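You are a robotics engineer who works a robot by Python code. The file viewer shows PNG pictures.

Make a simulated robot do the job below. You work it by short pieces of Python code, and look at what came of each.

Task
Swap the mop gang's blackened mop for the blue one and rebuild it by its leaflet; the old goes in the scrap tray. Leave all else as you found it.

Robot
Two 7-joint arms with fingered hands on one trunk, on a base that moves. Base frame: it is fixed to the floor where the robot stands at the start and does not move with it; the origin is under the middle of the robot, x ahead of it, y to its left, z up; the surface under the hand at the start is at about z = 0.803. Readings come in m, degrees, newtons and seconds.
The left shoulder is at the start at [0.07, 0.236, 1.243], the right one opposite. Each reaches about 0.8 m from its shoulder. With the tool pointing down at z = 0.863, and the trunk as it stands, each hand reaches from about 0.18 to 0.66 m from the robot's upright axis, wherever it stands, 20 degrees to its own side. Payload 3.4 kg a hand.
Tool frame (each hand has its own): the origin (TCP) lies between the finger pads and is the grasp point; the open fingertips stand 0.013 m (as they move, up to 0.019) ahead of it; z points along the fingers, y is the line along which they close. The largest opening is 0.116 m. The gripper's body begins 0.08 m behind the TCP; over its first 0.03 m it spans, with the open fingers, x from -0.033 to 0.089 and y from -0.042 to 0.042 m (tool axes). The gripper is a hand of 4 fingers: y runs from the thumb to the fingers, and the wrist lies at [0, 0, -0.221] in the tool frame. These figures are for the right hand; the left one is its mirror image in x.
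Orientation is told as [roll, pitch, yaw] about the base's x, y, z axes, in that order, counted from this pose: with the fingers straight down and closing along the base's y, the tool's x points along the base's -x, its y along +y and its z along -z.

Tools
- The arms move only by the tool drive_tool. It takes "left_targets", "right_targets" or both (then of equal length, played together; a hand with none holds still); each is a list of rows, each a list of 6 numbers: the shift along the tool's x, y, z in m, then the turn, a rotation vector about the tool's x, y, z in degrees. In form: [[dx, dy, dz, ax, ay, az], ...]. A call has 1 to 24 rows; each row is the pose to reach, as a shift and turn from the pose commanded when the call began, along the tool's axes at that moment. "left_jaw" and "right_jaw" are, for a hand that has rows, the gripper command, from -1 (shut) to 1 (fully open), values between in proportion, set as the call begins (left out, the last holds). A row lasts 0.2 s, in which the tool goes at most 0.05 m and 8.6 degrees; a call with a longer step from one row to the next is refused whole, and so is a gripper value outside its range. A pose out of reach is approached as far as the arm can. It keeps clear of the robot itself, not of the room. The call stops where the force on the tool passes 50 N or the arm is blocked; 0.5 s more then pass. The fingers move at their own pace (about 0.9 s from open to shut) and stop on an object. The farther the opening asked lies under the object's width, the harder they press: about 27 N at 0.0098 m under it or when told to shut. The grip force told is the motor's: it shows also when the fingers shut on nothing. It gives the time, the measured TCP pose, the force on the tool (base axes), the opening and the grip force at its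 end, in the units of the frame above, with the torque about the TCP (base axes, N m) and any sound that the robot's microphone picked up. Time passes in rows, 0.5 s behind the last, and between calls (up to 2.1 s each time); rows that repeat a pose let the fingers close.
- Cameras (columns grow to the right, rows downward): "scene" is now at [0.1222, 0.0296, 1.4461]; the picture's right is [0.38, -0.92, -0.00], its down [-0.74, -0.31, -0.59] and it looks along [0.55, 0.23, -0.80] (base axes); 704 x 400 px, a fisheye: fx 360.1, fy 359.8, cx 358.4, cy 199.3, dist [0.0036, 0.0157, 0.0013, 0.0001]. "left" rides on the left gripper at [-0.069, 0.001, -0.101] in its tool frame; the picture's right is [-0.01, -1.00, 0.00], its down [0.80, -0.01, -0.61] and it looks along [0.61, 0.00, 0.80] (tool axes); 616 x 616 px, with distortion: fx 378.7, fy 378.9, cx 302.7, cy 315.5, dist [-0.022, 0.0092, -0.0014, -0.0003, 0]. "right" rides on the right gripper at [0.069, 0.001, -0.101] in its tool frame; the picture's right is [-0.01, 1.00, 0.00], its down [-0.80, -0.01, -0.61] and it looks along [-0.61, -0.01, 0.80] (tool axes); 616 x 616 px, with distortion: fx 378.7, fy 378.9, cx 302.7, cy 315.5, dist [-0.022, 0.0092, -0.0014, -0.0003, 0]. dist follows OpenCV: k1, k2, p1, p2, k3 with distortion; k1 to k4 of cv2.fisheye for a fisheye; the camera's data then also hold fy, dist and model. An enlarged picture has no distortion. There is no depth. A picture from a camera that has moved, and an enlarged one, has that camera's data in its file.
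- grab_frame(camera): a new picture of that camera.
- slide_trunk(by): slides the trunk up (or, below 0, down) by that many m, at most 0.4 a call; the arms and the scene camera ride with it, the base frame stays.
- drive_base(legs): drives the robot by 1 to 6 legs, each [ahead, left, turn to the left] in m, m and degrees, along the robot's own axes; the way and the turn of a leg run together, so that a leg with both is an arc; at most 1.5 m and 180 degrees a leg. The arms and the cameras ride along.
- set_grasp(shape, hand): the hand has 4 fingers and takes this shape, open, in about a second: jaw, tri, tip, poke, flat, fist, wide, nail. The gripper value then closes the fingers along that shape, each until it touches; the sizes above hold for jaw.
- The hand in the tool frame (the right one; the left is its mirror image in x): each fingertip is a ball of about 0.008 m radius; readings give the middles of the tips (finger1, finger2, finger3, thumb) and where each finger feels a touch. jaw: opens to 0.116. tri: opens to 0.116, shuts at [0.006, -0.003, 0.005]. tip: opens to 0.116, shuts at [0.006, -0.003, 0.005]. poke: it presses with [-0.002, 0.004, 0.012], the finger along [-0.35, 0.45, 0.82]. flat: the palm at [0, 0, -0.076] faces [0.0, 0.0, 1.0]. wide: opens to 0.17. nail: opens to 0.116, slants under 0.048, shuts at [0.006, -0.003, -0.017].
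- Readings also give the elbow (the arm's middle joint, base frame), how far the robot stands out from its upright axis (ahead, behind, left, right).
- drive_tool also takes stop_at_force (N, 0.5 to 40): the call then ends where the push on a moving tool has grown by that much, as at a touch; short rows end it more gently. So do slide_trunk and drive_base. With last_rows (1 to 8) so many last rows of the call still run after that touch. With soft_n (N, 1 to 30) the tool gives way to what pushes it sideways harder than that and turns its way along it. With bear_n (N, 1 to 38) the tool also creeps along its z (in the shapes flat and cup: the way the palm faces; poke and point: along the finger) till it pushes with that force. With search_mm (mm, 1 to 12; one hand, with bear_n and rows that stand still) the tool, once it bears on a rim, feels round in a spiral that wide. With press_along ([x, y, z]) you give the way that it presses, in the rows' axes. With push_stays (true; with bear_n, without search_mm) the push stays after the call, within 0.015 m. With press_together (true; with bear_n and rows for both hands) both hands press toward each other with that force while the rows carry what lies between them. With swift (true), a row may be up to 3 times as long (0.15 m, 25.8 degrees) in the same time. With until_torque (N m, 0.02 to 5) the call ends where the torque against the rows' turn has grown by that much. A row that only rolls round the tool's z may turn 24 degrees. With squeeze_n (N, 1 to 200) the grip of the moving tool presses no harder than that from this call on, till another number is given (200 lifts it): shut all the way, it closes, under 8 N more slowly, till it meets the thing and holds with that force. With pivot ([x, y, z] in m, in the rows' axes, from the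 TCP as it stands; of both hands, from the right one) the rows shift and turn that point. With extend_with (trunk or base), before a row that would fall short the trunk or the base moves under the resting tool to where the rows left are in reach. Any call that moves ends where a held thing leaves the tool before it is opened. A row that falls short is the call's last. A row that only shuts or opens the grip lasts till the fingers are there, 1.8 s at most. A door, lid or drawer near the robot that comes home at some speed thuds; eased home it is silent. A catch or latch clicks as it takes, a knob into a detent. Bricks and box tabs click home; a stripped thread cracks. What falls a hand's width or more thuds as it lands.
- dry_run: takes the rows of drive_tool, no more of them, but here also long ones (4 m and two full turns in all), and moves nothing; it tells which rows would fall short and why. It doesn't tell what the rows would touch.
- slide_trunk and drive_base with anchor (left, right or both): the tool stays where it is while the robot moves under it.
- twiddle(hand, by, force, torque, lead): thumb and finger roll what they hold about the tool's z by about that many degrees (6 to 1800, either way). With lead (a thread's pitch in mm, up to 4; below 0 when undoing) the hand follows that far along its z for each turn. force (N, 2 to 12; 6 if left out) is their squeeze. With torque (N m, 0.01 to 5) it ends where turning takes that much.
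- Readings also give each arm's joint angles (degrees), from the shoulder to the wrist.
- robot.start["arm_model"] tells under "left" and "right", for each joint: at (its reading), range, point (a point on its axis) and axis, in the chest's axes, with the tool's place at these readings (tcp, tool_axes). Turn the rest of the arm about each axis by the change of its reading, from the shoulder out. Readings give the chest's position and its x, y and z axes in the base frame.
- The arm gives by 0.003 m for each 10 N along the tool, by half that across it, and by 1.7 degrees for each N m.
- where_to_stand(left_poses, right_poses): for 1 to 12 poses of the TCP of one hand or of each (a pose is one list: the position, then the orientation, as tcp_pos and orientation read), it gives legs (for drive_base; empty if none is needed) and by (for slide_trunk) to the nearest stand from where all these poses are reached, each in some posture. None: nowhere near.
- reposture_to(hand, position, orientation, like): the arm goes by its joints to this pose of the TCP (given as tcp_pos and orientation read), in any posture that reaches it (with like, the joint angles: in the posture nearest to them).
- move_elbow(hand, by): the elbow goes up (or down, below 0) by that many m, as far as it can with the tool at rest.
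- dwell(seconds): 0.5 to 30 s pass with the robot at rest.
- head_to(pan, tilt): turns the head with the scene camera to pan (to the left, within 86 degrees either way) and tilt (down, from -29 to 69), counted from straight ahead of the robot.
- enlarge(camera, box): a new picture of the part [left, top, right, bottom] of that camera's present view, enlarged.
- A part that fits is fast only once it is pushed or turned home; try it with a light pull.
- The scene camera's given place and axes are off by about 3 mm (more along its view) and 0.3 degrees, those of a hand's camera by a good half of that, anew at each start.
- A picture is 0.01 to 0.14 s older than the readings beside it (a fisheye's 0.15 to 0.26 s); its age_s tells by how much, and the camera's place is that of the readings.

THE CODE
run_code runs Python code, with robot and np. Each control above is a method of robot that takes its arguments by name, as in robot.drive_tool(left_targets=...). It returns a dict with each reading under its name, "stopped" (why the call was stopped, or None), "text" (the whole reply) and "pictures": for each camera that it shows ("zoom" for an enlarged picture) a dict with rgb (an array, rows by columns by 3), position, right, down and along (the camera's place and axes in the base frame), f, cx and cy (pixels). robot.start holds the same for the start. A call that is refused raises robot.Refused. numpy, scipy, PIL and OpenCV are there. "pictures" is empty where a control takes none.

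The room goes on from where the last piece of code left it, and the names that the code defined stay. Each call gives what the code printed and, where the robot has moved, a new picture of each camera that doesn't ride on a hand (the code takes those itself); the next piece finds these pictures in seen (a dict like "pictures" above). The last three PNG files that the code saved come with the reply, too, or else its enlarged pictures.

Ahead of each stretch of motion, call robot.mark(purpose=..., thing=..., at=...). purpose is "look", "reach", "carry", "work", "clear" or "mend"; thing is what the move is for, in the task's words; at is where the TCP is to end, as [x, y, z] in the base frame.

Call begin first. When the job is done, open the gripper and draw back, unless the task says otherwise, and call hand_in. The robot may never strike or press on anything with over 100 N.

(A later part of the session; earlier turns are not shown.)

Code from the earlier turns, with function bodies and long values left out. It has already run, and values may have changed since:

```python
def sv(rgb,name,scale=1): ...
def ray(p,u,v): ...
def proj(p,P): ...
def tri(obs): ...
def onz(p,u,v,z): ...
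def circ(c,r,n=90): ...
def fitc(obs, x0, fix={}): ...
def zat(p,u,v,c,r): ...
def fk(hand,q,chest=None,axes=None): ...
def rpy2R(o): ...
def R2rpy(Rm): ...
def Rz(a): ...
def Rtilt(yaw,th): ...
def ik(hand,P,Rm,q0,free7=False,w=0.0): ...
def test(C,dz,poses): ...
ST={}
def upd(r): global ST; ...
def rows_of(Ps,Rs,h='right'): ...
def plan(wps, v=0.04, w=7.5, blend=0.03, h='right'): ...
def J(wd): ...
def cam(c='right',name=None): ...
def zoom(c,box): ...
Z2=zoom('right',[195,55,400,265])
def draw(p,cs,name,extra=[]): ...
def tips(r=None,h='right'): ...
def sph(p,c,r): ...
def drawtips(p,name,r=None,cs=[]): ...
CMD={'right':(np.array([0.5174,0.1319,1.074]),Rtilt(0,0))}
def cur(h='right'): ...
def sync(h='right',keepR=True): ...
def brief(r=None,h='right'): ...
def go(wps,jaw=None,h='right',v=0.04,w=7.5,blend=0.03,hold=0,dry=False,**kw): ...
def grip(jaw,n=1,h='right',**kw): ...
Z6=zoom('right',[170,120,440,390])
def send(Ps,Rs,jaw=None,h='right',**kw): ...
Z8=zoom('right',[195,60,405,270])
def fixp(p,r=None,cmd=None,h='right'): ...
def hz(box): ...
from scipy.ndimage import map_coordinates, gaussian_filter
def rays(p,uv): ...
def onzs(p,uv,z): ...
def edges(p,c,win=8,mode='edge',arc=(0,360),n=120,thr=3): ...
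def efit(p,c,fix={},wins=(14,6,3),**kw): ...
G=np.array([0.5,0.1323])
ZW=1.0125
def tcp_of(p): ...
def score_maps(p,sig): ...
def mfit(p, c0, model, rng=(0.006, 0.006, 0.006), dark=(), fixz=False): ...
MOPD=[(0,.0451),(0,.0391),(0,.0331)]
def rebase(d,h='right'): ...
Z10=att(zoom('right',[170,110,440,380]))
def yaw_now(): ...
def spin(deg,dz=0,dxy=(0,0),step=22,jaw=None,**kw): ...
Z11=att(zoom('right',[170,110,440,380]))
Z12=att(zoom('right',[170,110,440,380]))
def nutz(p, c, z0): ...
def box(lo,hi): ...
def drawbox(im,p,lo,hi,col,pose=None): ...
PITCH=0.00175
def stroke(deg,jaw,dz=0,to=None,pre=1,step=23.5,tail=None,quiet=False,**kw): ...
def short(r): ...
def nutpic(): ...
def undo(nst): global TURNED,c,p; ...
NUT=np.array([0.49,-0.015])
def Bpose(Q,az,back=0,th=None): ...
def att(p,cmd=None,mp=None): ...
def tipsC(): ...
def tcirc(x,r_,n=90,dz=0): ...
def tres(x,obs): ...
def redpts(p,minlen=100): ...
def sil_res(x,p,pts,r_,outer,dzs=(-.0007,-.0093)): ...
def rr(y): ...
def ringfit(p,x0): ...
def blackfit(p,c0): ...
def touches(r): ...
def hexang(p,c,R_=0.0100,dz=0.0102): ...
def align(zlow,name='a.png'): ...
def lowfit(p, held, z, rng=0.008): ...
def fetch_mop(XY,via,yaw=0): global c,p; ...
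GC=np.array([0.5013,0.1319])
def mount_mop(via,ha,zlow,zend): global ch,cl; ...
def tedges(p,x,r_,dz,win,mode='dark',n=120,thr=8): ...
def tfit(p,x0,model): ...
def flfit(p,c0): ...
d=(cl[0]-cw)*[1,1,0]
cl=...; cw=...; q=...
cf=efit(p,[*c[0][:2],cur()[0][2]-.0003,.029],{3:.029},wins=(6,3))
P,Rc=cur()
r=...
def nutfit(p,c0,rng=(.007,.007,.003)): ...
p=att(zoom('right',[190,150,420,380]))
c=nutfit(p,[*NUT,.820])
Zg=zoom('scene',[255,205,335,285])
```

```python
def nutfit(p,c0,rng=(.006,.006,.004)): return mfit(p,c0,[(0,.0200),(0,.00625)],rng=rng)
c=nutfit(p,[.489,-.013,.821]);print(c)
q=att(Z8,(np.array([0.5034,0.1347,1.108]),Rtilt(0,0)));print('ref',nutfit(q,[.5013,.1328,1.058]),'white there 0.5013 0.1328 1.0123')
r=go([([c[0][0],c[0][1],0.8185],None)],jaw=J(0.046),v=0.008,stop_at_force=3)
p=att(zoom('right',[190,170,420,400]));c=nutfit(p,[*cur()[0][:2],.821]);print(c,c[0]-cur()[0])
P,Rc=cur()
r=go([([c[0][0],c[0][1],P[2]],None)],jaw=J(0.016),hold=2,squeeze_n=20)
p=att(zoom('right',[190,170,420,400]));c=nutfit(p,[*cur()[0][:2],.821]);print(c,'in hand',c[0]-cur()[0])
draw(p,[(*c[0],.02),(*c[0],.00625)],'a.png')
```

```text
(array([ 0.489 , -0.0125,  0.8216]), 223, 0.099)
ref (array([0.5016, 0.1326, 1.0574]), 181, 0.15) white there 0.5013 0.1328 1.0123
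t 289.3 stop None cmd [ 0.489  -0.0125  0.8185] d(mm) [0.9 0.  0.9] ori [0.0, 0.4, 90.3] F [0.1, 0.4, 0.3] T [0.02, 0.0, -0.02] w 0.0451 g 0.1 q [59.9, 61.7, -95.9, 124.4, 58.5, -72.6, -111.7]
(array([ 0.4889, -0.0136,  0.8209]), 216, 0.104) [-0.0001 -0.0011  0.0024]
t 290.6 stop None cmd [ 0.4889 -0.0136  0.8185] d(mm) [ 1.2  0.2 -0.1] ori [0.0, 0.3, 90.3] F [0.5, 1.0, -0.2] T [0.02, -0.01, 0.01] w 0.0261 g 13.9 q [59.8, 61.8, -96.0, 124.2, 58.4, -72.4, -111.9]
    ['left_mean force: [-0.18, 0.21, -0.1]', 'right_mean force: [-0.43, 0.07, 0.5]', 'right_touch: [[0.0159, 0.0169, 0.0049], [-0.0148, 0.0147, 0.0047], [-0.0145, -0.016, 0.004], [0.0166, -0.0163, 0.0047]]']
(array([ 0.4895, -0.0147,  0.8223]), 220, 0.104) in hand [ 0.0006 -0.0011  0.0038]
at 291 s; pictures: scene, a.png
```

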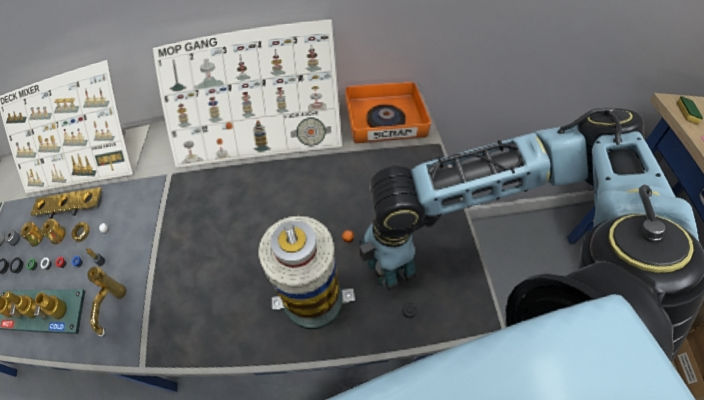

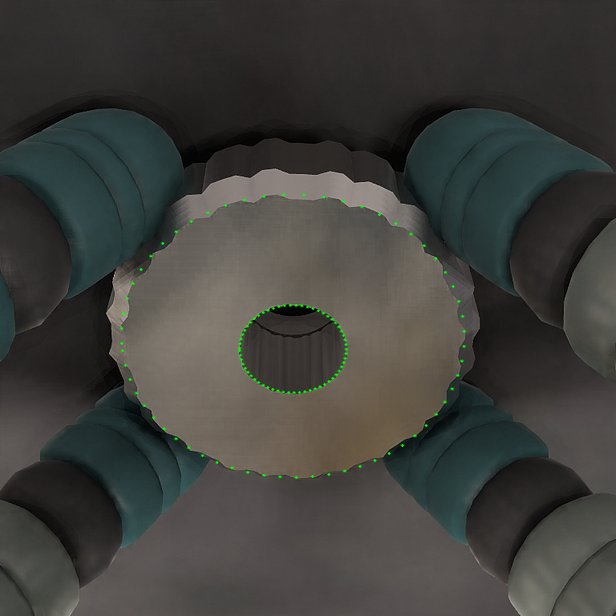

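```python
robot.mark(purpose='carry',thing='knurled nut',at=[*G,1.061])
P,Rc=cur()
r=go([([P[0],P[1],0.88],Rtilt(98,0)),([0.492,0.0,1.09],Rtilt(132,0)),([0.5005,0.125,1.112],Rtilt(156,0)),([0.5012,0.1325,1.094],Rtilt(160,0))],v=0.035,blend=0.025,hold=2)
def nut_align():
    p=att(zoom('right',[190,170,420,400]));cn=nutfit(p,cur()[0]+[0,0,.003],rng=(.004,.004,.003))
    q=att(zoom('right',[150,50,460,360]));cl=mfit(q,[*GC,ZW+.0005],[(0,.05),(.0225,.029)],dark=MOPD,rng=(.006,.006,.004))
    draw(q,[(*cl[0],.05),(*cl[0],.0391),(*cn[0],.02),(*cn[0],.00625)],'a.png')
    print('nut',cn,'in hand',cn[0]-cur()[0],'stack',cl,'d',cl[0]-cn[0]);return cn[0],cl[0]
cn,cl=nut_align()
```

```text
t 294.9 stop None cmd [0.5012 0.1325 1.094 ] d(mm) [ 2.2  0.9 -0.4] ori [0.0, 0.1, 160.1] F [-1.4, 0.4, -1.2] T [0.04, 0.01, 0.01] w 0.0268 g 19.8 q [92.9, 32.1, -75.3, 121.2, 100.4, -102.6, -159.6]
    ['left_mean force: [-0.26, -0.07, -0.12]', 'right_mean force: [0.27, 0.33, -1.53]', 'right_touch: [[0.0145, 0.0164, 0.004], [-0.0154, 0.014, 0.0038], [-0.0149, -0.0149, 0.0041], [0.016, -0.0155, 0.0025]]']
nut (array([0.5021, 0.1332, 1.0978]), 230, 0.115) in hand [0.0009 0.0007 0.0038] stack (array([0.5002, 0.1327, 1.0135]), 342, 0.064) d [-0.0019 -0.0004 -0.0843]
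at 295 s; pictures: scene, a.png
```

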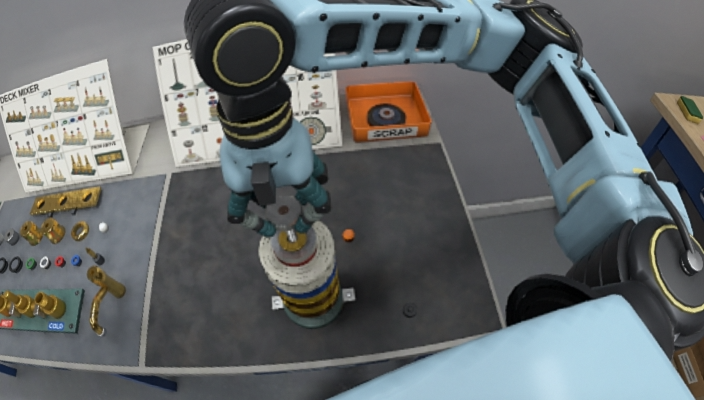

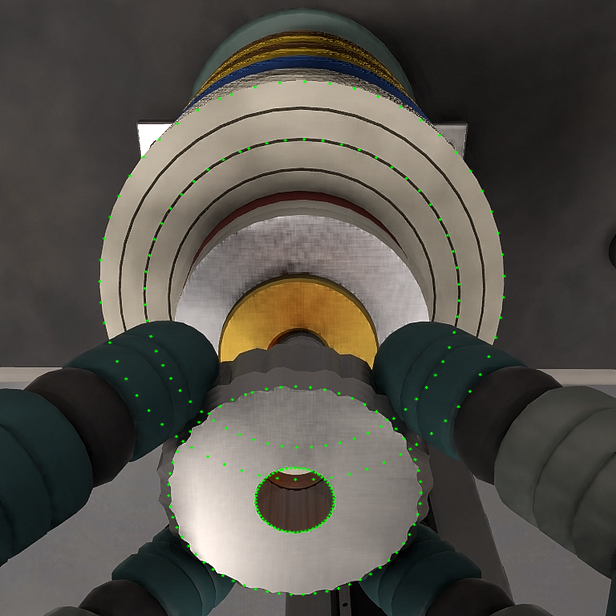

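```python
r=go([([0.5001,0.1321,1.088],None),([0.5001,0.1321,1.054],None)],v=0.004,blend=0.003,stop_at_force=5)
cn,cl=nut_align()
p=att(zoom('right',[170,110,440,380]));sv(p['rgb'],'b.png')
```

```text
t 297.8 stop stopped in row 12 (right hand): the force on the tool changed by as much as was asked; the commanded pose now lies on the row's line, as far along as the tool got cmd [0.5001 0.1321 1.0602] d(mm) [-0.1  0.6  0. ] ori [0.0, 0.1, 160.2] F [-2.2, 0.8, -0.9] T [0.03, 0.03, -0.01] w 0.0271 g 20.2 q [89.1, 33.3, -78.9, 123.7, 95.0, -99.3, -159.4]
    ['right_touch: [[0.0154, 0.0166, 0.0037], [-0.0147, 0.0138, 0.0021], [-0.0148, -0.016, 0.0038], [0.0159, -0.0156, 0.0031]]', "stopped in row 12 (right hand): the force on the tool changed by as much as was asked; the commanded pose now lies on the row's line, as far along as the tool got"]
nut (array([0.5011, 0.133 , 1.0642]), 196, 0.125) in hand [0.001  0.0009 0.004 ] stack (array([0.5022, 0.1327, 1.0137]), 312, 0.08) d [ 0.001  -0.0003 -0.0504]
at 298 s; pictures: scene, a.png, b.png
```

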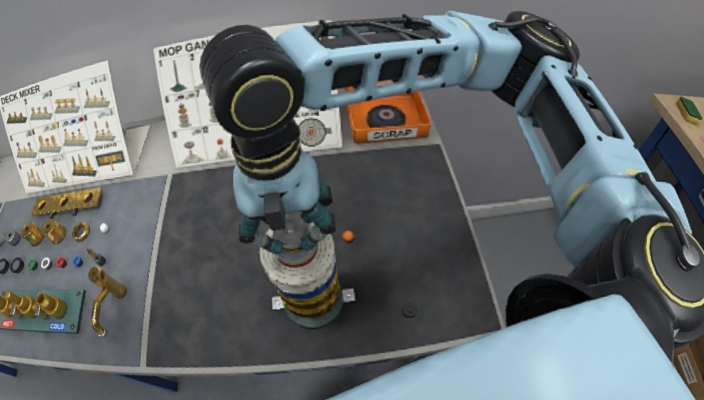

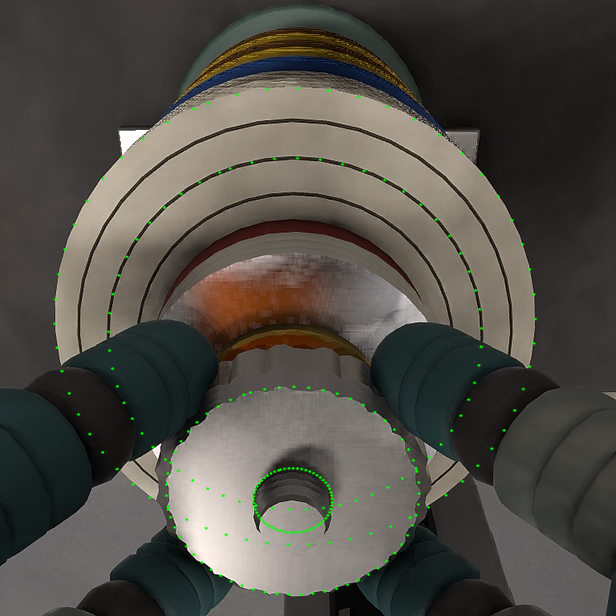

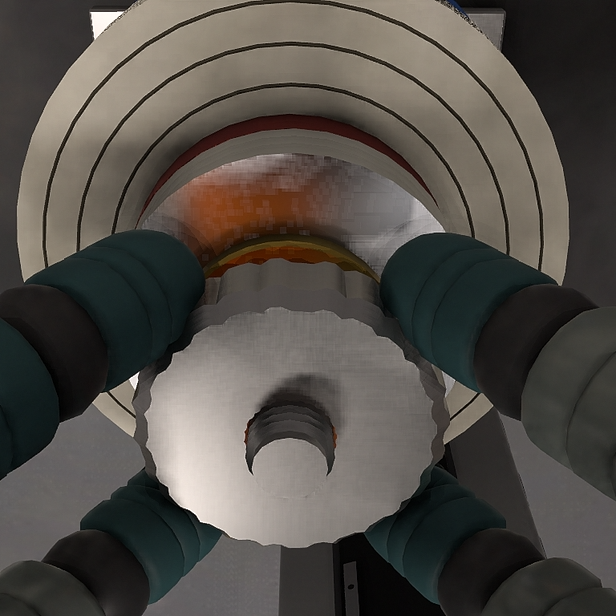

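```python
robot.mark(purpose='work',thing='knurled nut',at=[*G,1.055])
GN=np.array([0.5008,0.1323])
r=stroke(-325,J(0.016),dz=-PITCH*325/360-0.001,to=GN,pre=0,until_torque=0.5)
def nuth():
    q=att(zoom('right',[150,90,460,400]));cl=mfit(q,[*GC,ZW+.0005],[(0,.05),(.0225,.029)],dark=MOPD,rng=(.005,.005,.004))
    cn=mfit(q,[*cl[0][:2],cl[0][2]+.048],[(0,.02),(0,.00625)],rng=(.001,.001,.005))
    M=score_maps(q,1.2);sc=[]
    for z in np.arange(.042,.056,.0001):
        uv=proj(q,circ((cl[0][0],cl[0][1],cl[0][2]+z),.00625,90));sc.append((map_coordinates(M,[uv[:,1],uv[:,0]],order=1).mean(),round(z,4)))
    print('   stack',cl,'nut dz',round(cn[0][2]-cl[0][2],4),cn[2],'by bore',max(sc)[1]);return q,cl[0],cn[0]
q,cl,cn=nuth()
```

```text
t 301.4 stop None z 1.0576 d [-0.7  0.4 -0.6] yaw -164.9 F [2.2, 1.2, 0.8] Tz 0.03 w 0.0271 g 20.4 q7 164.2 []
   stack (array([0.5023, 0.1335, 1.0128]), 310, 0.081) nut dz 0.0487 0.166 by bore 0.0512
at 301 s; pictures: scene, 351_zoom.png
```

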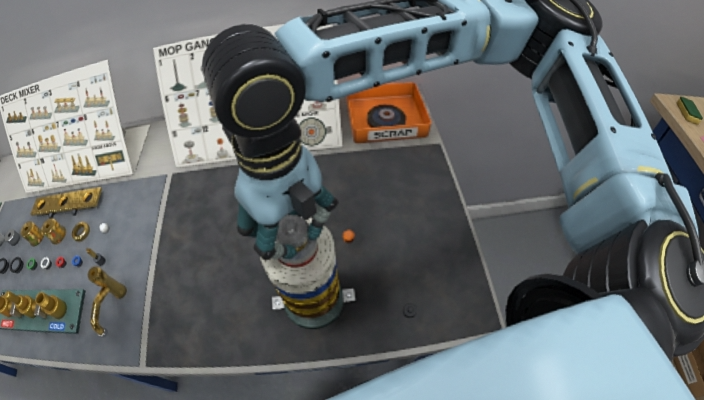

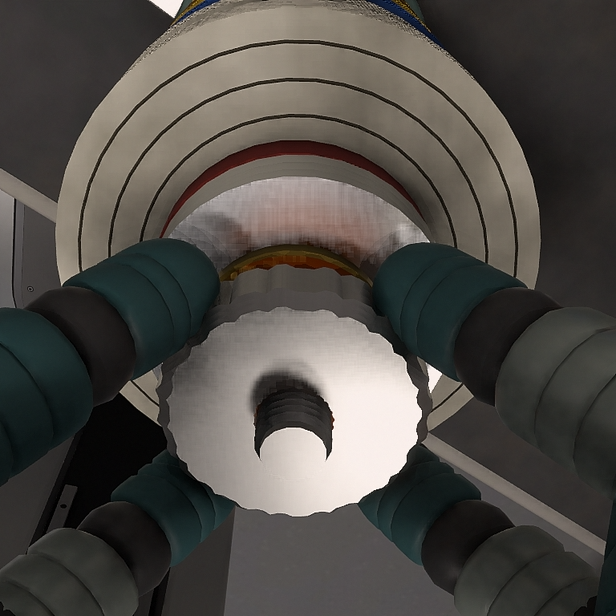

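```python
GN=np.array([0.5012,0.1326])
for k in range(2):
    r=stroke(160-yaw_now(),J(0.041),to=GN,quiet=True)
    r=stroke(-325,J(0.016),dz=-PITCH*325/360,squeeze_n=18,until_torque=0.4,step=23.5 if k==0 else 15)
    q,cl,cn=nuth()
    if r['stopped']: break
print(r['text'].split('right_tcp_pos')[1][:300])
```

```text
t 309.8 stop None z 1.056 d [ 0.   1.3 -2.2] yaw -164.9 F [-0.8, 0.2, 0.2] Tz 0.05 w 0.0271 g 12.7 q7 164.3 []
   stack (array([0.5015, 0.1332, 1.0149]), 315, 0.092) nut dz 0.0471 0.163 by bore 0.0494
t 319.8 stop None z 1.0544 d [ 0.7  0.1 -2. ] yaw -164.9 F [-1.9, 3.4, 0.3] Tz 0.04 w 0.0295 g 18.0 q7 164.4 []
   stack (array([0.5014, 0.1336, 1.015 ]), 315, 0.084) nut dz 0.0456 0.163 by bore 0.0475
: [0.5019, 0.1327, 1.0524]
right_orientation: [0.3, 0.0, -164.9]
right_force: [-1.9, 3.4, 0.3]
right_ft_torque: [0.05, -0.01, 0.04]
right_width: 0.0295
right_gripper_force: 18.0
right_shape: tri
right_fingertips: [[0.0189, 0.018, 0.0036], [-0.019, 0.019, 0.0037], [-0.0196, -0.0203, 0.0033], [0.0191,
at 320 s; pictures: scene, 355_zoom.png, 358_zoom.png
```

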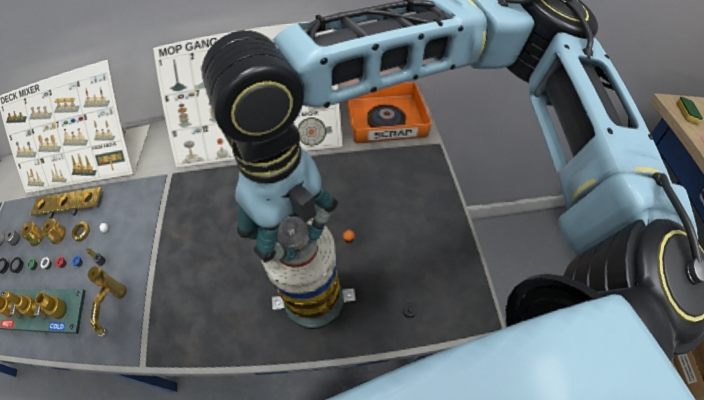

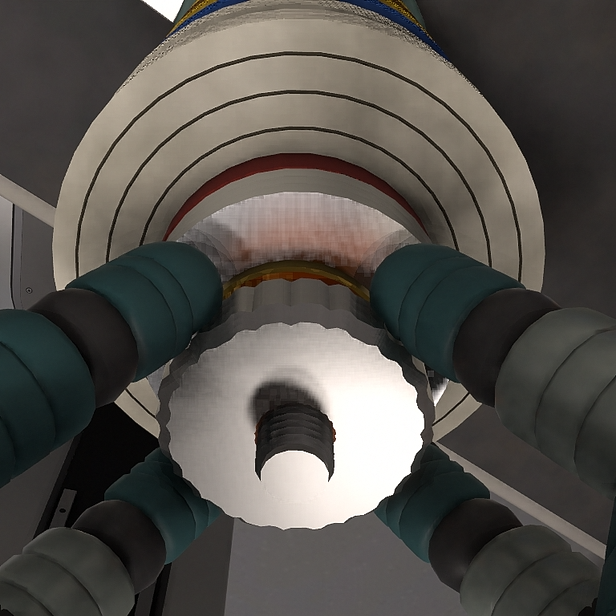

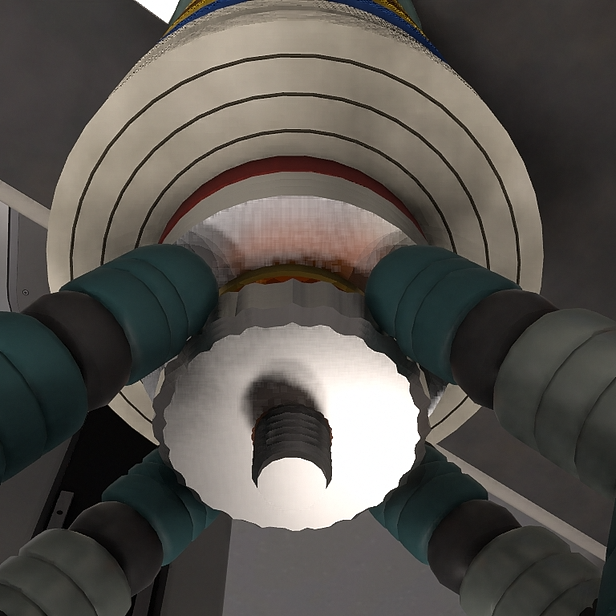

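```python
q=Z10;cl0=mfit(q,[*G,ZW+.001],[(0,.05),(.0225,.029)],dark=MOPD,rng=(.005,.005,.004));cn0=mfit(q,[*cl0[0][:2],cl0[0][2]+.045],[(0,.02),(0,.00625)],rng=(.001,.001,.005));print('original nut dz',cn0[0][2]-cl0[0][2])
r=stroke(160-yaw_now(),J(0.041),dz=0.002,to=GN,quiet=True)
r=grip(J(0.012),squeeze_n=28)
r=stroke(-190,None or J(0.012),dz=-0.0008,pre=0,step=8,until_torque=0.8)
print(r['right_ft_torque'])
q,cl,cn=nuth()
```

```text
original nut dz 0.042631954237502656
t 325.7 stop None cmd [0.5012 0.1326 1.0564] d(mm) [-0.2 -0.3 -1.9] ori [0.2, 0.0, 160.1] F [-2.4, 0.6, 0.2] T [-0.07, 0.06, 0.06] w 0.027 g 27.0 q [88.7, 33.3, -79.5, 123.5, 94.5, -98.9, -159.6]
    ['left_mean force: [-0.03, -0.22, -0.05]', 'right_mean force: [-0.5, -0.09, 0.15]', 'right_touch: [[0.0149, 0.0153, 0.0035], [-0.0147, 0.015, 0.0037], [-0.0149, -0.016, 0.0036], [0.0157, -0.0148, 0.0027]]']
    tips [[0.0191, 0.0179, 0.0036], [-0.0189, 0.0179, 0.0044], [-0.019, -0.0187, 0.004], [0.0191, -0.0187, 0.0025]]
t 331.2 stop None z 1.0556 d [-0.6  1.7 -1.6] yaw -29.9 F [-1.6, 2.2, -2.2] Tz 0.02 w 0.0269 g 27.3 q7 30.1 []
[0.0, -0.01, 0.02]
   stack (array([0.5009, 0.1316, 1.015 ]), 315, 0.083) nut dz 0.0445 0.187 by bore 0.0443
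at 331 s; pictures: scene, 363_zoom.png
```

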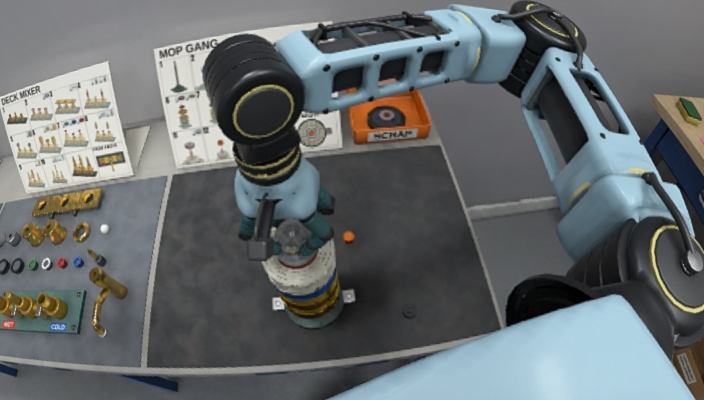

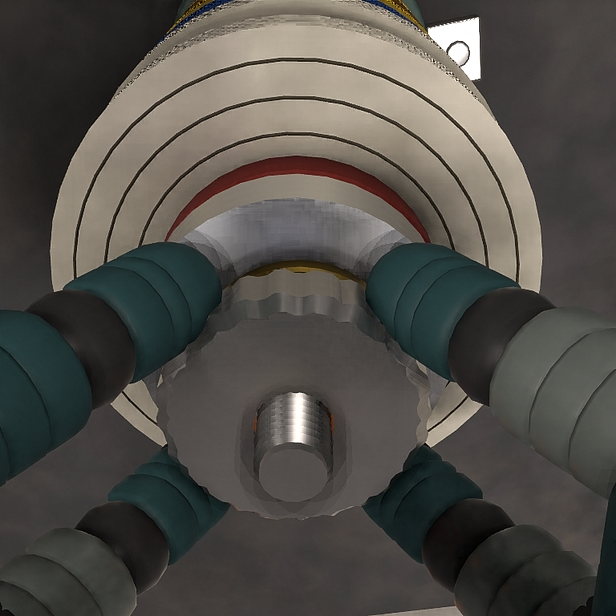

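```python
r=stroke(-135,J(0.012),dz=-0.0007,pre=0,step=14,until_torque=0.8)
print(r['right_ft_torque'])
q,cl,cn=nuth()
if not r['stopped']:
    r=stroke(160-yaw_now(),J(0.041),dz=0.001,to=GN,quiet=True)
    r=stroke(-230,J(0.012),dz=-0.001,pre=1,step=10,until_torque=0.8,squeeze_n=28)
    print(r['right_ft_torque'])
    q,cl,cn=nuth()
```

```text
t 333.9 stop None z 1.0549 d [-0.7  0.8 -2.6] yaw -164.8 F [-1.5, -0.1, -2.8] Tz 0.03 w 0.027 g 27.2 q7 164.2 []
[0.03, 0.03, 0.03]
   stack (array([0.5018, 0.1336, 1.0149]), 316, 0.078) nut dz 0.0438 0.164 by bore 0.0447
t 344.1 stop None z 1.0549 d [-0.4  2.5 -0.9] yaw -69.4 F [-3.0, 5.4, -0.3] Tz 0.23 w 0.0267 g 26.8 q7 69.6 []
[-0.03, -0.04, 0.23]
   stack (array([0.5013, 0.1314, 1.0137]), 313, 0.09) nut dz 0.0431 0.169 by bore 0.0435
at 344 s; pictures: scene, 366_zoom.png, 369_zoom.png
```

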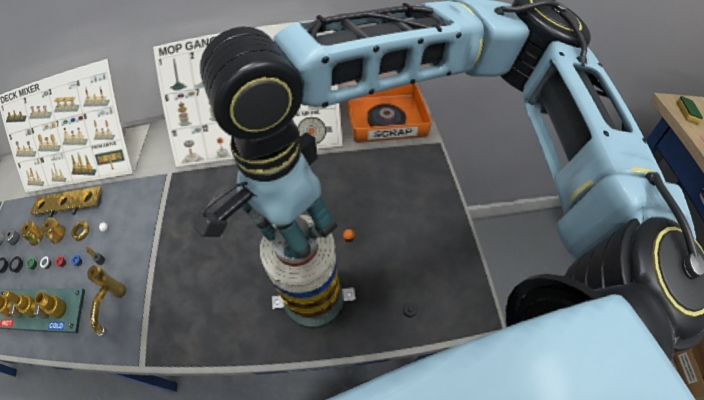

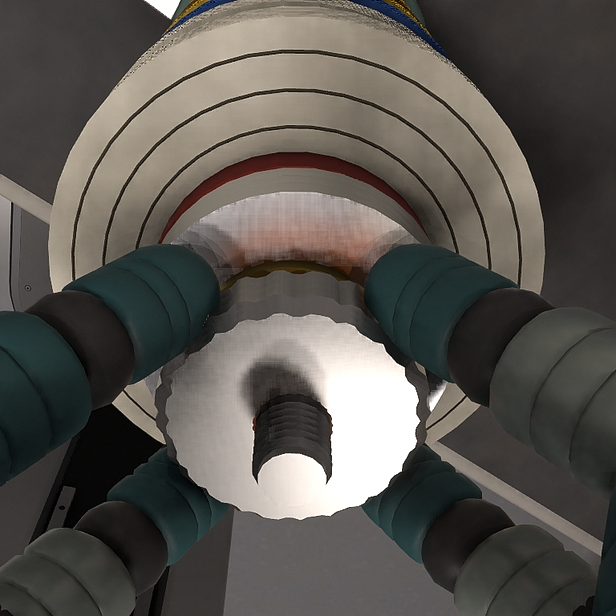

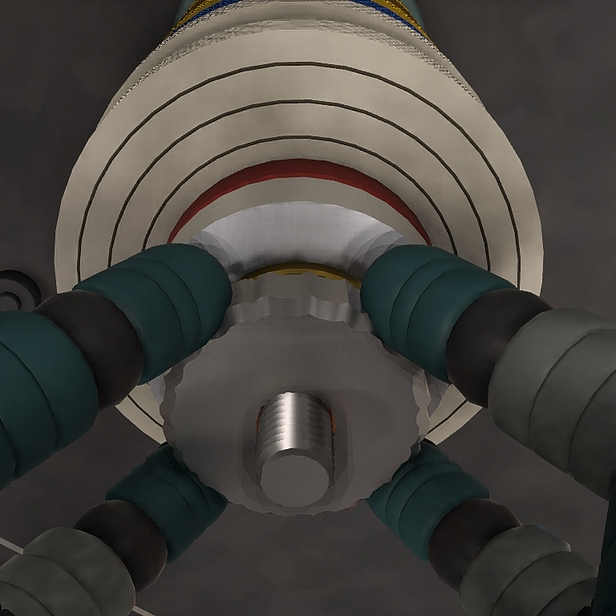

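```python
r=stroke(-48,J(0.012),dz=0,to=[0.5012,0.1320],pre=0,step=4,until_torque=0.55)
print(r['right_ft_torque'],r['right_touch'] if 'right_touch' in r else '')
q,cl,cn=nuth()
```

```text
t 346.4 stop stopped in row 10 (right hand): the torque grew by the amount asked; the commanded pose is now the measured one z 1.0549 d [ 0.2  2.2 -0.2] yaw -100.4 F [2.6, 2.6, -0.4] Tz 0.33 w 0.0268 g 26.9 q7 100.5 []
[0.09, -0.03, 0.33] [[0.0154, 0.015, 0.003], [-0.0147, 0.0148, 0.0026], [-0.0156, -0.016, 0.0041], [0.0159, -0.0154, 0.003]]
   stack (array([0.5007, 0.1323, 1.0139]), 316, 0.086) nut dz 0.0434 0.173 by bore 0.0441
at 346 s; pictures: scene, 372_zoom.png
```

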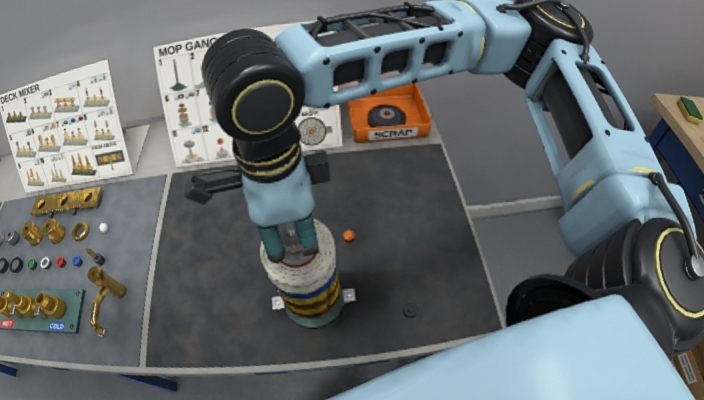

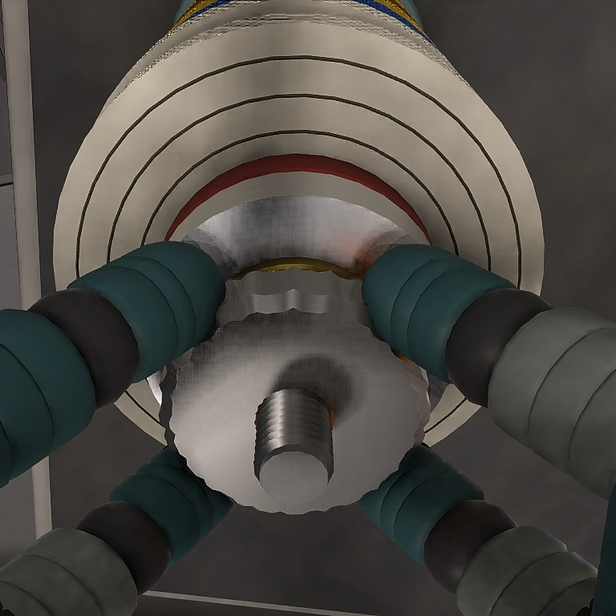

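```python
pn=att(zoom('right',[170,110,440,380]))
for n,p in (('start+56deg',Z11),('start',Z10),('now',pn)):
    c=mfit(p,[*G,ZW+.001],[(0,.05),(.0227,.029)],dark=MOPD)[0]
    st=efit(p,[*c[:2],c[2]+.058,.0049],{0:c[0],1:c[1],3:.0049},wins=(8,4))
    print(n,c,nutz(p,c,c[2]+.044),'stud',round(st[0][2]-c[2],4))
sv(np.hstack([Z11['rgb'],pn['rgb']]),'a.png')
```

```text
start+56deg [0.5    0.1338 1.0138] 0.0434 stud 0.0581
start [0.5012 0.1332 1.0139] 0.0432 stud 0.0582
now [0.5007 0.1323 1.0138] 0.0436 stud 0.0583
at 346 s; pictures: a.png
```

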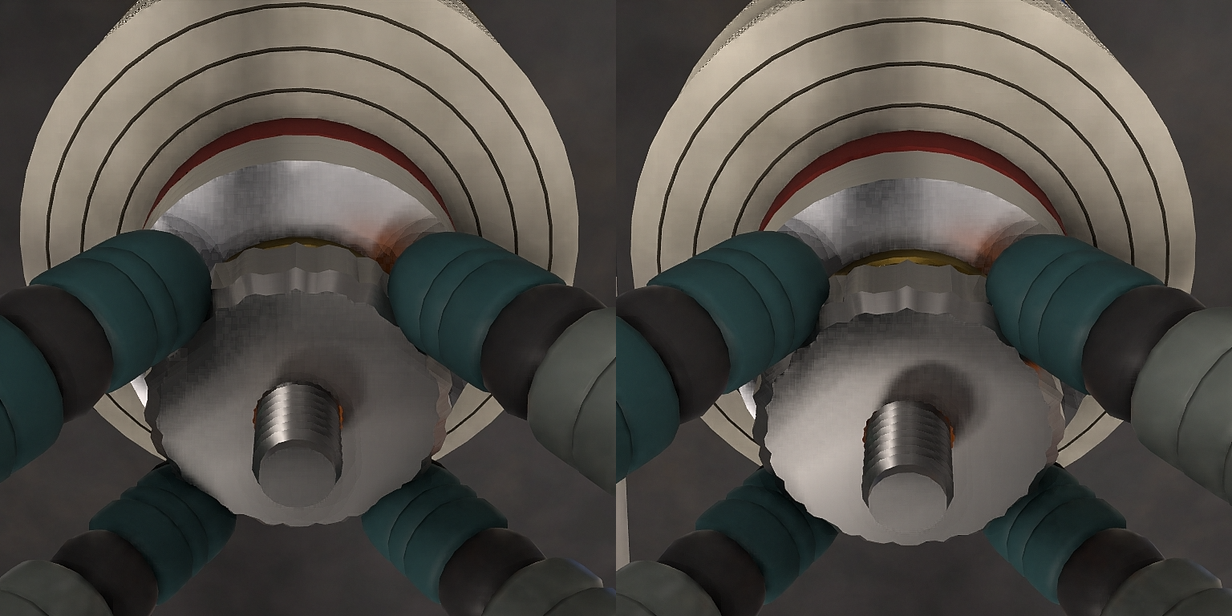

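```python
def prot(p):
    c=mfit(p,[*G,ZW+.001],[(0,.05),(.0227,.029)],dark=MOPD)[0]
    st=efit(p,[*c[:2],c[2]+.058,.0049],{2:c[2]+.0582,3:.0049},wins=(8,4,3))[0]
    nn=mfit(p,[st[0],st[1],c[2]+.0455],[(0,.0200)],rng=(.001,.001,.002))
    o=np.array(p['position']);az=np.degrees(np.arctan2(o[1]-st[1],o[0]-st[0]))
    b=efit(p,[st[0],st[1],c[2]+.0455,.00625],{0:st[0],1:st[1],3:.00625},wins=(6,4),arc=(az-50,az+50),n=40)
    far=efit(p,[st[0],st[1],c[2]+.0455,.0200],{0:st[0],1:st[1],3:.0200},wins=(8,5),arc=(az+150,az+210),n=80)
    near=efit(p,[st[0],st[1],c[2]+.0455,.0200],{0:st[0],1:st[1],3:.0200},wins=(8,5),arc=(az-30,az+30),n=80)
    return np.round([st[2]-b[0][2],st[2]-far[0][2],st[2]-near[0][2]],4)
for n,p in (('start',Z10),('start+56deg',Z11),('start+306deg',Z12),('now',pn)): print(n,prot(p))
```

```text
start [0.0126 0.0139 0.0128]
start+56deg [0.0127 0.0137 0.0127]
start+306deg [0.0124 0.0126 0.0115]
now [0.0127 0.0143 0.0138]
at 346 s; pictures: none, as the robot has not moved
```

```python
CMD['right']=(np.array([0.5012,0.1328,1.0549]),rpy2R([0,0,ST['right_orientation'][2]]))
robot.mark(purpose='clear',thing='knurled nut',at=[*G,1.10])
r=grip(J(0.042))
robot.mark(purpose='reach',thing='orange cap',at=[0.603,0.015,0.819])
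P,Rc=cur()
r=go([([P[0],P[1],1.105],Rtilt(-90,0)),([0.575,0.04,1.10],Rtilt(-60,0)),([0.603,0.014,0.92],Rtilt(-8,0)),([0.603,0.014,0.843],Rtilt(0,0))],v=0.04,blend=0.02,hold=2)
CAPM=[(0,.007),(-.004,.011)]
p=att(zoom('right',[220,150,380,310]));c=mfit(p,[.584,.015,.8215],CAPM,rng=(.007,.007,.003));print(c)
draw(p,[(*c[0],.007),(*c[0][:2],c[0][2]-.004,.011)],'a.png')
Zg=zoom('scene',[255,195,335,275]);sv(Zg['rgb'],'b.png')
```

```text
t 348.5 stop None cmd [0.5012 0.1328 1.0549] d(mm) [-0.9  0.7 -2.1] ori [0.2, 0.0, -101.4] F [0.9, 0.0, -0.6] T [0.02, 0.0, -0.01] w 0.0421 g 0.2 q [96.5, 34.2, -86.6, 123.9, 98.1, -92.8, 101.5]
    ['left_mean force: [0.02, -0.05, -0.05]', 'right_mean force: [0.58, 0.37, 0.19]']
    tips [[0.0186, 0.0285, 0.0051], [-0.0192, 0.0289, 0.0042], [-0.0201, -0.029, 0.0042], [0.0181, -0.0291, 0.0043]]
t 352.3 stop None cmd [0.603 0.014 0.843] d(mm) [-1.  -2.8 -3.4] ori [0.1, -0.2, -0.8] F [0.3, -0.7, 0.4] T [0.0, 0.02, 0.01] w 0.0419 g 0.1 q [72.0, 46.6, -97.7, 101.7, 72.7, -72.4, -30.4]
    ['left_mean force: [-0.15, 0.2, 0.17]', 'right_mean force: [0.93, 0.36, -1.02]']
(array([0.5877, 0.0177, 0.8244]), 217, 0.022)
at 352 s; pictures: scene, a.png, b.png
```

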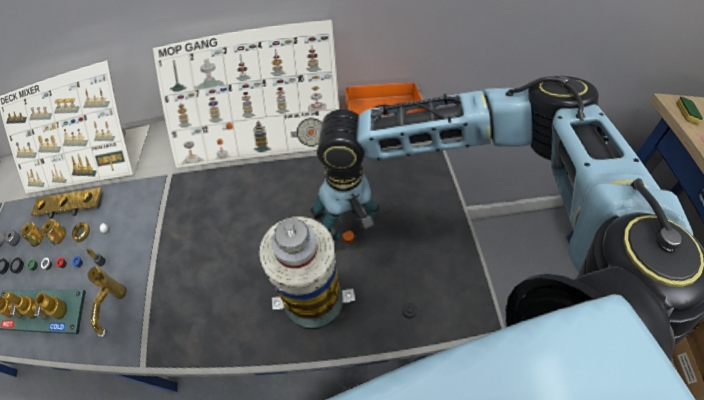

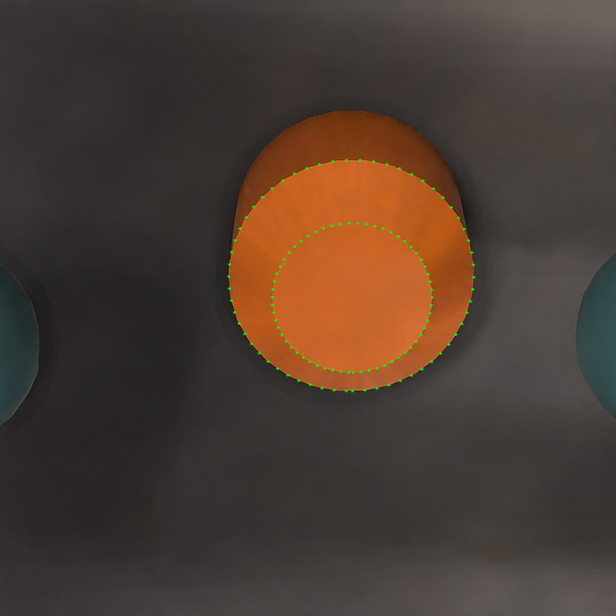

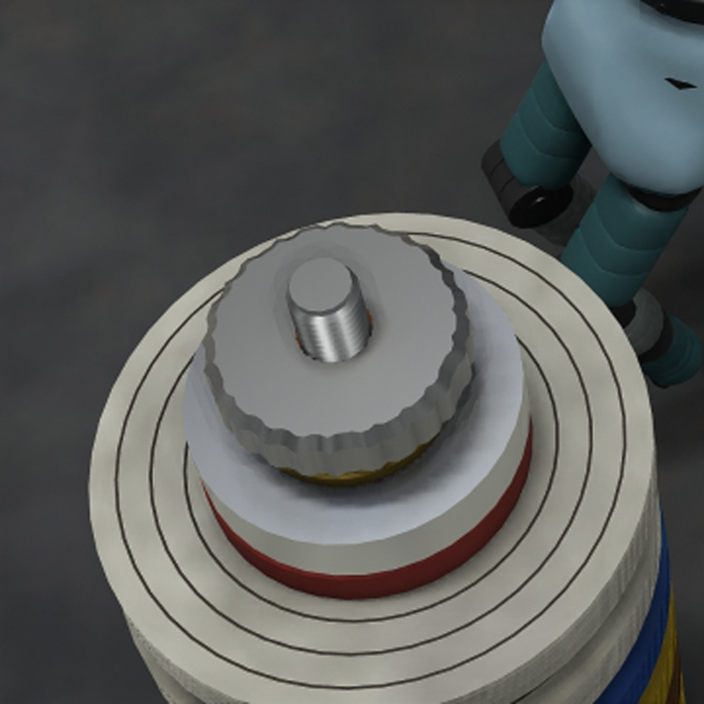

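```python
q=att(Z6,(np.zeros(3),Rtilt(0,0)));cin=mfit(q,[-.019,0,.003],CAPM,rng=(.004,.004,.004));print('cap in hand before',cin)
q=att(Z2,(np.array([0.5062,0.1375,1.1184]),Rtilt(0,0)));cw0=mfit(q,[*G,ZW],[(0,.05),(.0227,.029)],dark=MOPD);cc0=mfit(q,[*cw0[0][:2],1.079],CAPM,rng=(.002,.002,.004));print('seated cap - white top',cc0[0]-cw0[0],cc0[1:])
T=c[0]+[0.019,0,-0.0025]-np.array([0.0004,0.0005,0.0005])
r=go([(T,None)],jaw=J(0.034),v=0.008,stop_at_force=3)
p=att(zoom('right',[220,170,380,330]));c=mfit(p,c[0],CAPM,rng=(.004,.004,.003));print(c,c[0]-cur()[0])
P,Rc=cur()
T=np.r_[c[0][:2]+[0.0187,0],np.clip(c[0][2]-0.0025,P[2]-.0015,P[2]+.002)]
r=go([(T,None)],jaw=J(0.006),hold=3,squeeze_n=16)
p=att(zoom('right',[220,170,380,330]));c=mfit(p,c[0],CAPM,rng=(.004,.004,.003));print(c,'in hand',c[0]-cur()[0],touches(r))
```

```text
cap in hand before (array([-0.0173, -0.0001,  0.002 ]), 222, 0.031)
seated cap - white top [ 0.0001 -0.0001  0.0662] (208, 0.03)
t 353.8 stop None cmd [0.6063 0.0172 0.8214] d(mm) [-3.5 -2.4 -4. ] ori [0.1, -0.2, -0.8] F [0.0, 0.4, 1.3] T [-0.01, 0.0, -0.02] w 0.0328 g 0.1 q [69.9, 44.5, -98.3, 98.5, 71.2, -70.3, -30.7]
(array([0.589 , 0.0174, 0.8241]), 230, 0.019) [-0.0173  0.0002  0.0026]
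t 355.0 stop None cmd [0.6077 0.0174 0.8216] d(mm) [-1.  -1.5 -2.8] ori [0.1, -0.3, -0.8] F [0.0, 1.1, 0.0] T [0.0, 0.0, 0.04] w 0.016 g 16.1 q [69.9, 44.2, -98.2, 98.0, 71.4, -70.3, -30.9]
    ['left_mean force: [0.01, 0.28, -0.18]', 'right_mean force: [-0.06, 0.05, 0.31]', 'right_touch: [[0.019, 0.012, 0.0063], -, -, [0.0175, -0.0101, 0.0055]]']
(array([0.5899, 0.0183, 0.8245]), 192, 0.071) in hand [-0.0178  0.0009  0.0029] [array([0.5889, 0.0297, 0.8152]), array([0.5901, 0.0076, 0.816 ])]
at 355 s; pictures: scene, 381_zoom.png, 383_zoom.png
```

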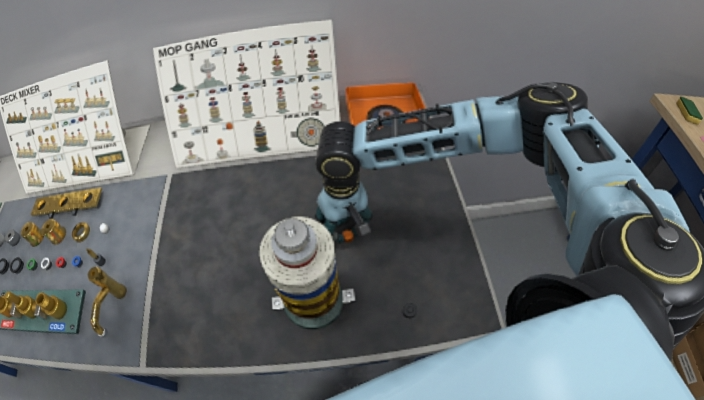

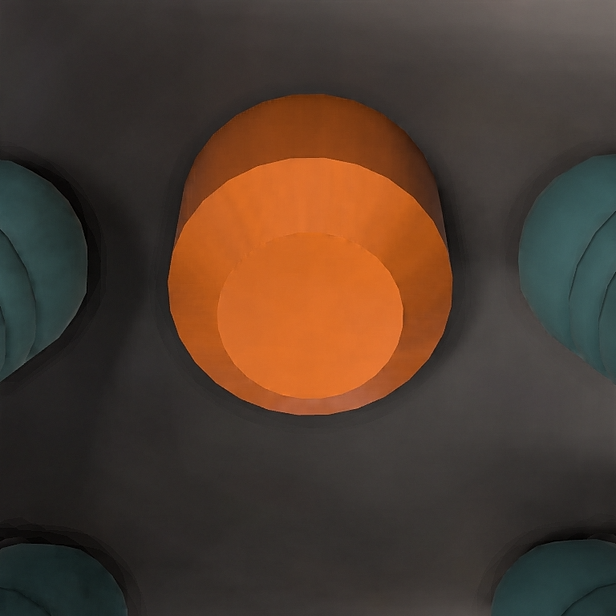

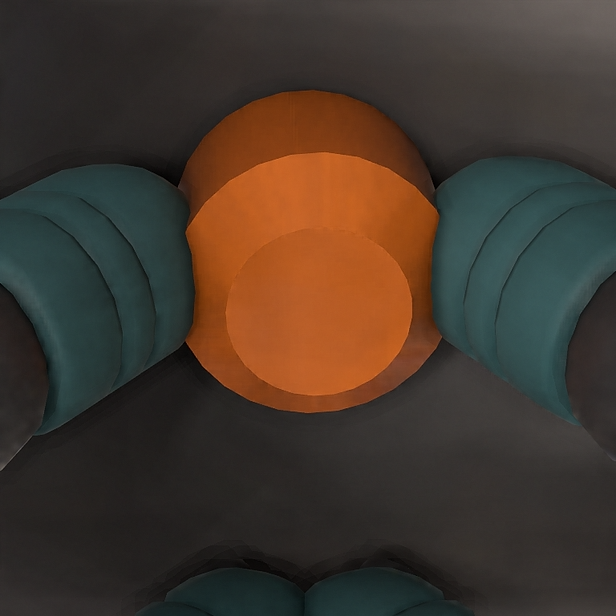

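```python
robot.mark(purpose='carry',thing='orange cap',at=[0.518,0.132,1.076])
P,Rc=cur()
r=go([([P[0],P[1],0.90],None),([0.595,0.03,1.10],None),([0.522,0.128,1.113],None),([0.5205,0.1332,1.095],None)],v=0.028,blend=0.02,hold=2)
def cap_align():
    p=att(zoom('right',[220,170,380,330]));cc=mfit(p,cur()[0]+[-.0178,.0009,.0029],CAPM,rng=(.004,.004,.004))
    ct=tfit(p,np.r_[cc[0],0,0],[(0,.007,'edge'),(-.004,.011,'edge')])
    q=att(zoom('right',[160,60,450,350]));cl=mfit(q,[.503,.134,ZW+.002],[(0,.05),(.0225,.029)],dark=MOPD,rng=(.006,.006,.005))
    draw(q,[(*cl[0],.05),(*cl[0][:2],cl[0][2]+.0582,.0049),(*cc[0],.007)],'a.png')
    print('cap',cc,'in hand',cc[0]-cur()[0],'tilt',np.degrees(ct[0][3:]),'stack',cl,'d',cl[0]-cc[0]);return cc[0],cl[0]
cc,cl=cap_align()
```

```text
t 359.0 stop None cmd [0.5205 0.1332 1.095 ] d(mm) [-2.2 -0.2  1.6] ori [0.1, -0.3, -0.8] F [0.4, 0.0, -0.3] T [0.02, 0.02, 0.02] w 0.0157 g 15.9 q [98.2, 32.8, -80.8, 118.0, 102.2, -98.7, -2.4]
    ['left_mean force: [-0.09, 0.11, -0.01]', 'right_mean force: [-0.05, 0.55, -0.39]', 'right_touch: [[0.019, 0.0114, 0.0046], -, -, [0.018, -0.0107, 0.0054]]']
cap (array([0.503 , 0.1332, 1.0973]), 196, 0.04) in hand [-0.0175 -0.      0.0023] tilt [-1.8933  0.2918] stack (array([0.5025, 0.1328, 1.0109]), 371, 0.056) d [-0.0004 -0.0003 -0.0863]
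at 359 s; pictures: scene, a.png
```

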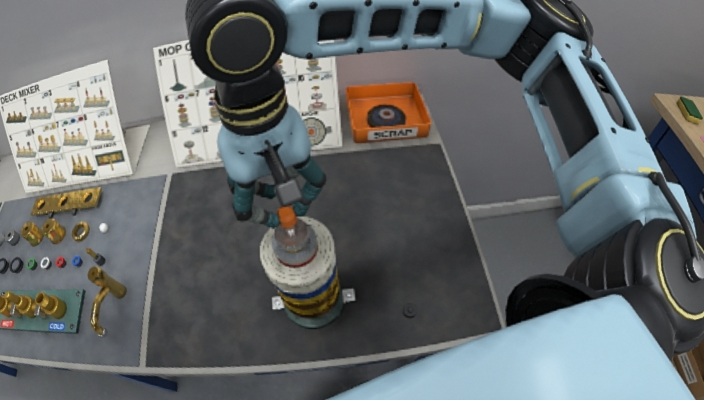

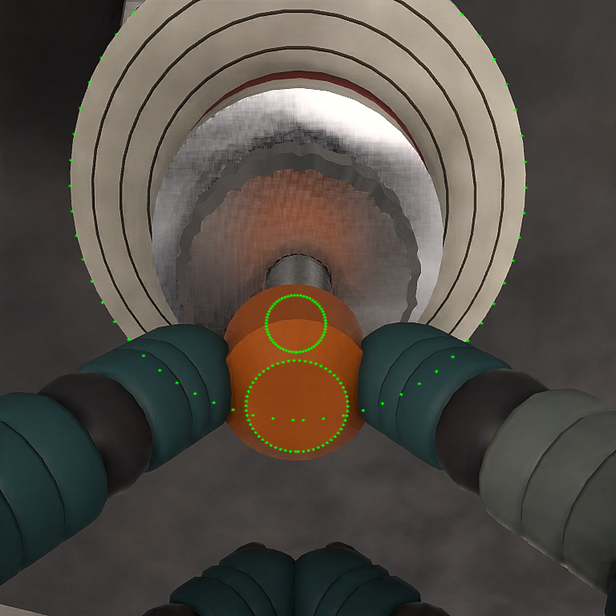

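```python
robot.mark(purpose='work',thing='orange cap',at=[0.520,0.133,1.075])
r=go([([0.5201,0.1330,1.090],None),([0.5201,0.1330,1.070],None)],v=0.003,blend=0.002,stop_at_force=4)
cc,cl=cap_align();print('cap above white',cc[2]-cl[2],'seated was 0.0662')
```

```text
t 361.3 stop stopped in row 9 (right hand): the force on the tool changed by as much as was asked; the commanded pose now lies on the row's line, as far along as the tool got cmd [0.5201 0.133  1.0777] d(mm) [-0.9  1.4  0. ] ori [0.1, -0.2, -0.9] F [-0.8, 0.4, -0.1] T [-0.02, 0.02, -0.02] w 0.0158 g 15.6 q [96.1, 33.2, -82.2, 119.0, 99.6, -97.1, -2.3]
    ['right_touch: [[0.0185, 0.011, 0.0049], -, -, [0.0185, -0.0111, 0.005]]', "stopped in row 9 (right hand): the force on the tool changed by as much as was asked; the commanded pose now lies on the row's line, as far along as the tool got"]
cap (array([0.5024, 0.1326, 1.0799]), 200, 0.024) in hand [-0.0177 -0.0004  0.0023] tilt [-0.7464  0.7076] stack (array([0.5022, 0.1325, 1.0123]), 390, 0.072) d [-0.0002 -0.0002 -0.0676]
cap above white 0.0675821689180518 seated was 0.0662
at 361 s; pictures: scene, a.png
```

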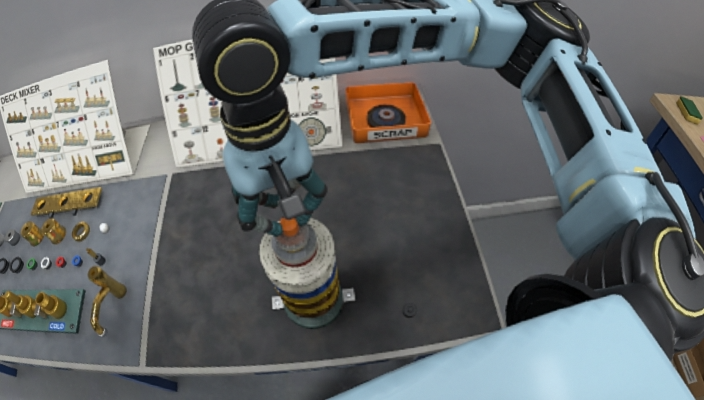

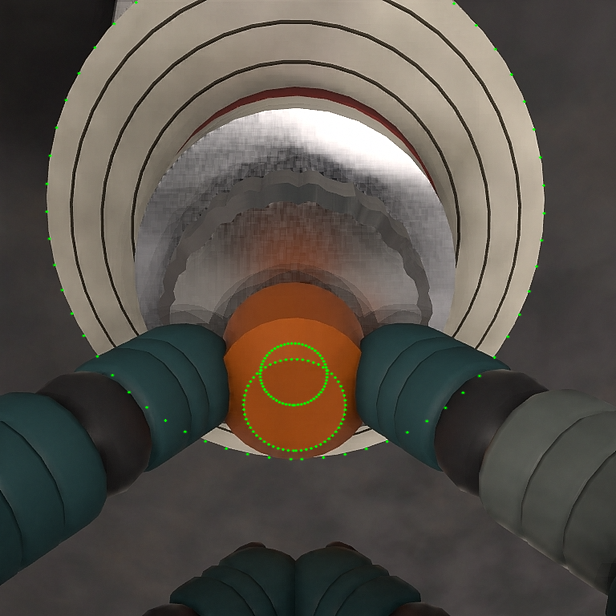

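```python
r=go([([0.5201,0.1330,1.0695],None)],v=0.0012,stop_at_force=14)
cc,cl=cap_align();print('cap above white',cc[2]-cl[2],'seated was 0.0662')
```

```text
t 363.4 stop None cmd [0.5201 0.133  1.0695] d(mm) [-1.3  0.2  3.5] ori [0.2, -0.1, -0.8] F [-1.3, 0.4, 11.5] T [0.02, 0.25, -0.01] w 0.0162 g 15.9 q [95.5, 33.2, -82.5, 118.8, 99.1, -96.8, -2.6]
    ['right_touch: [[0.0193, 0.0107, 0.0042], -, -, [0.0179, -0.0112, 0.0046]]', 'heard: snap']
cap (array([0.5019, 0.1325, 1.0745]), 208, 0.015) in hand [-0.0182 -0.0005  0.005 ] tilt [-0.0152 -0.0321] stack (array([0.5024, 0.1321, 1.0077]), 380, 0.079) d [ 0.0005 -0.0004 -0.0668]
cap above white 0.06675724946917572 seated was 0.0662
at 363 s; pictures: scene, a.png
```

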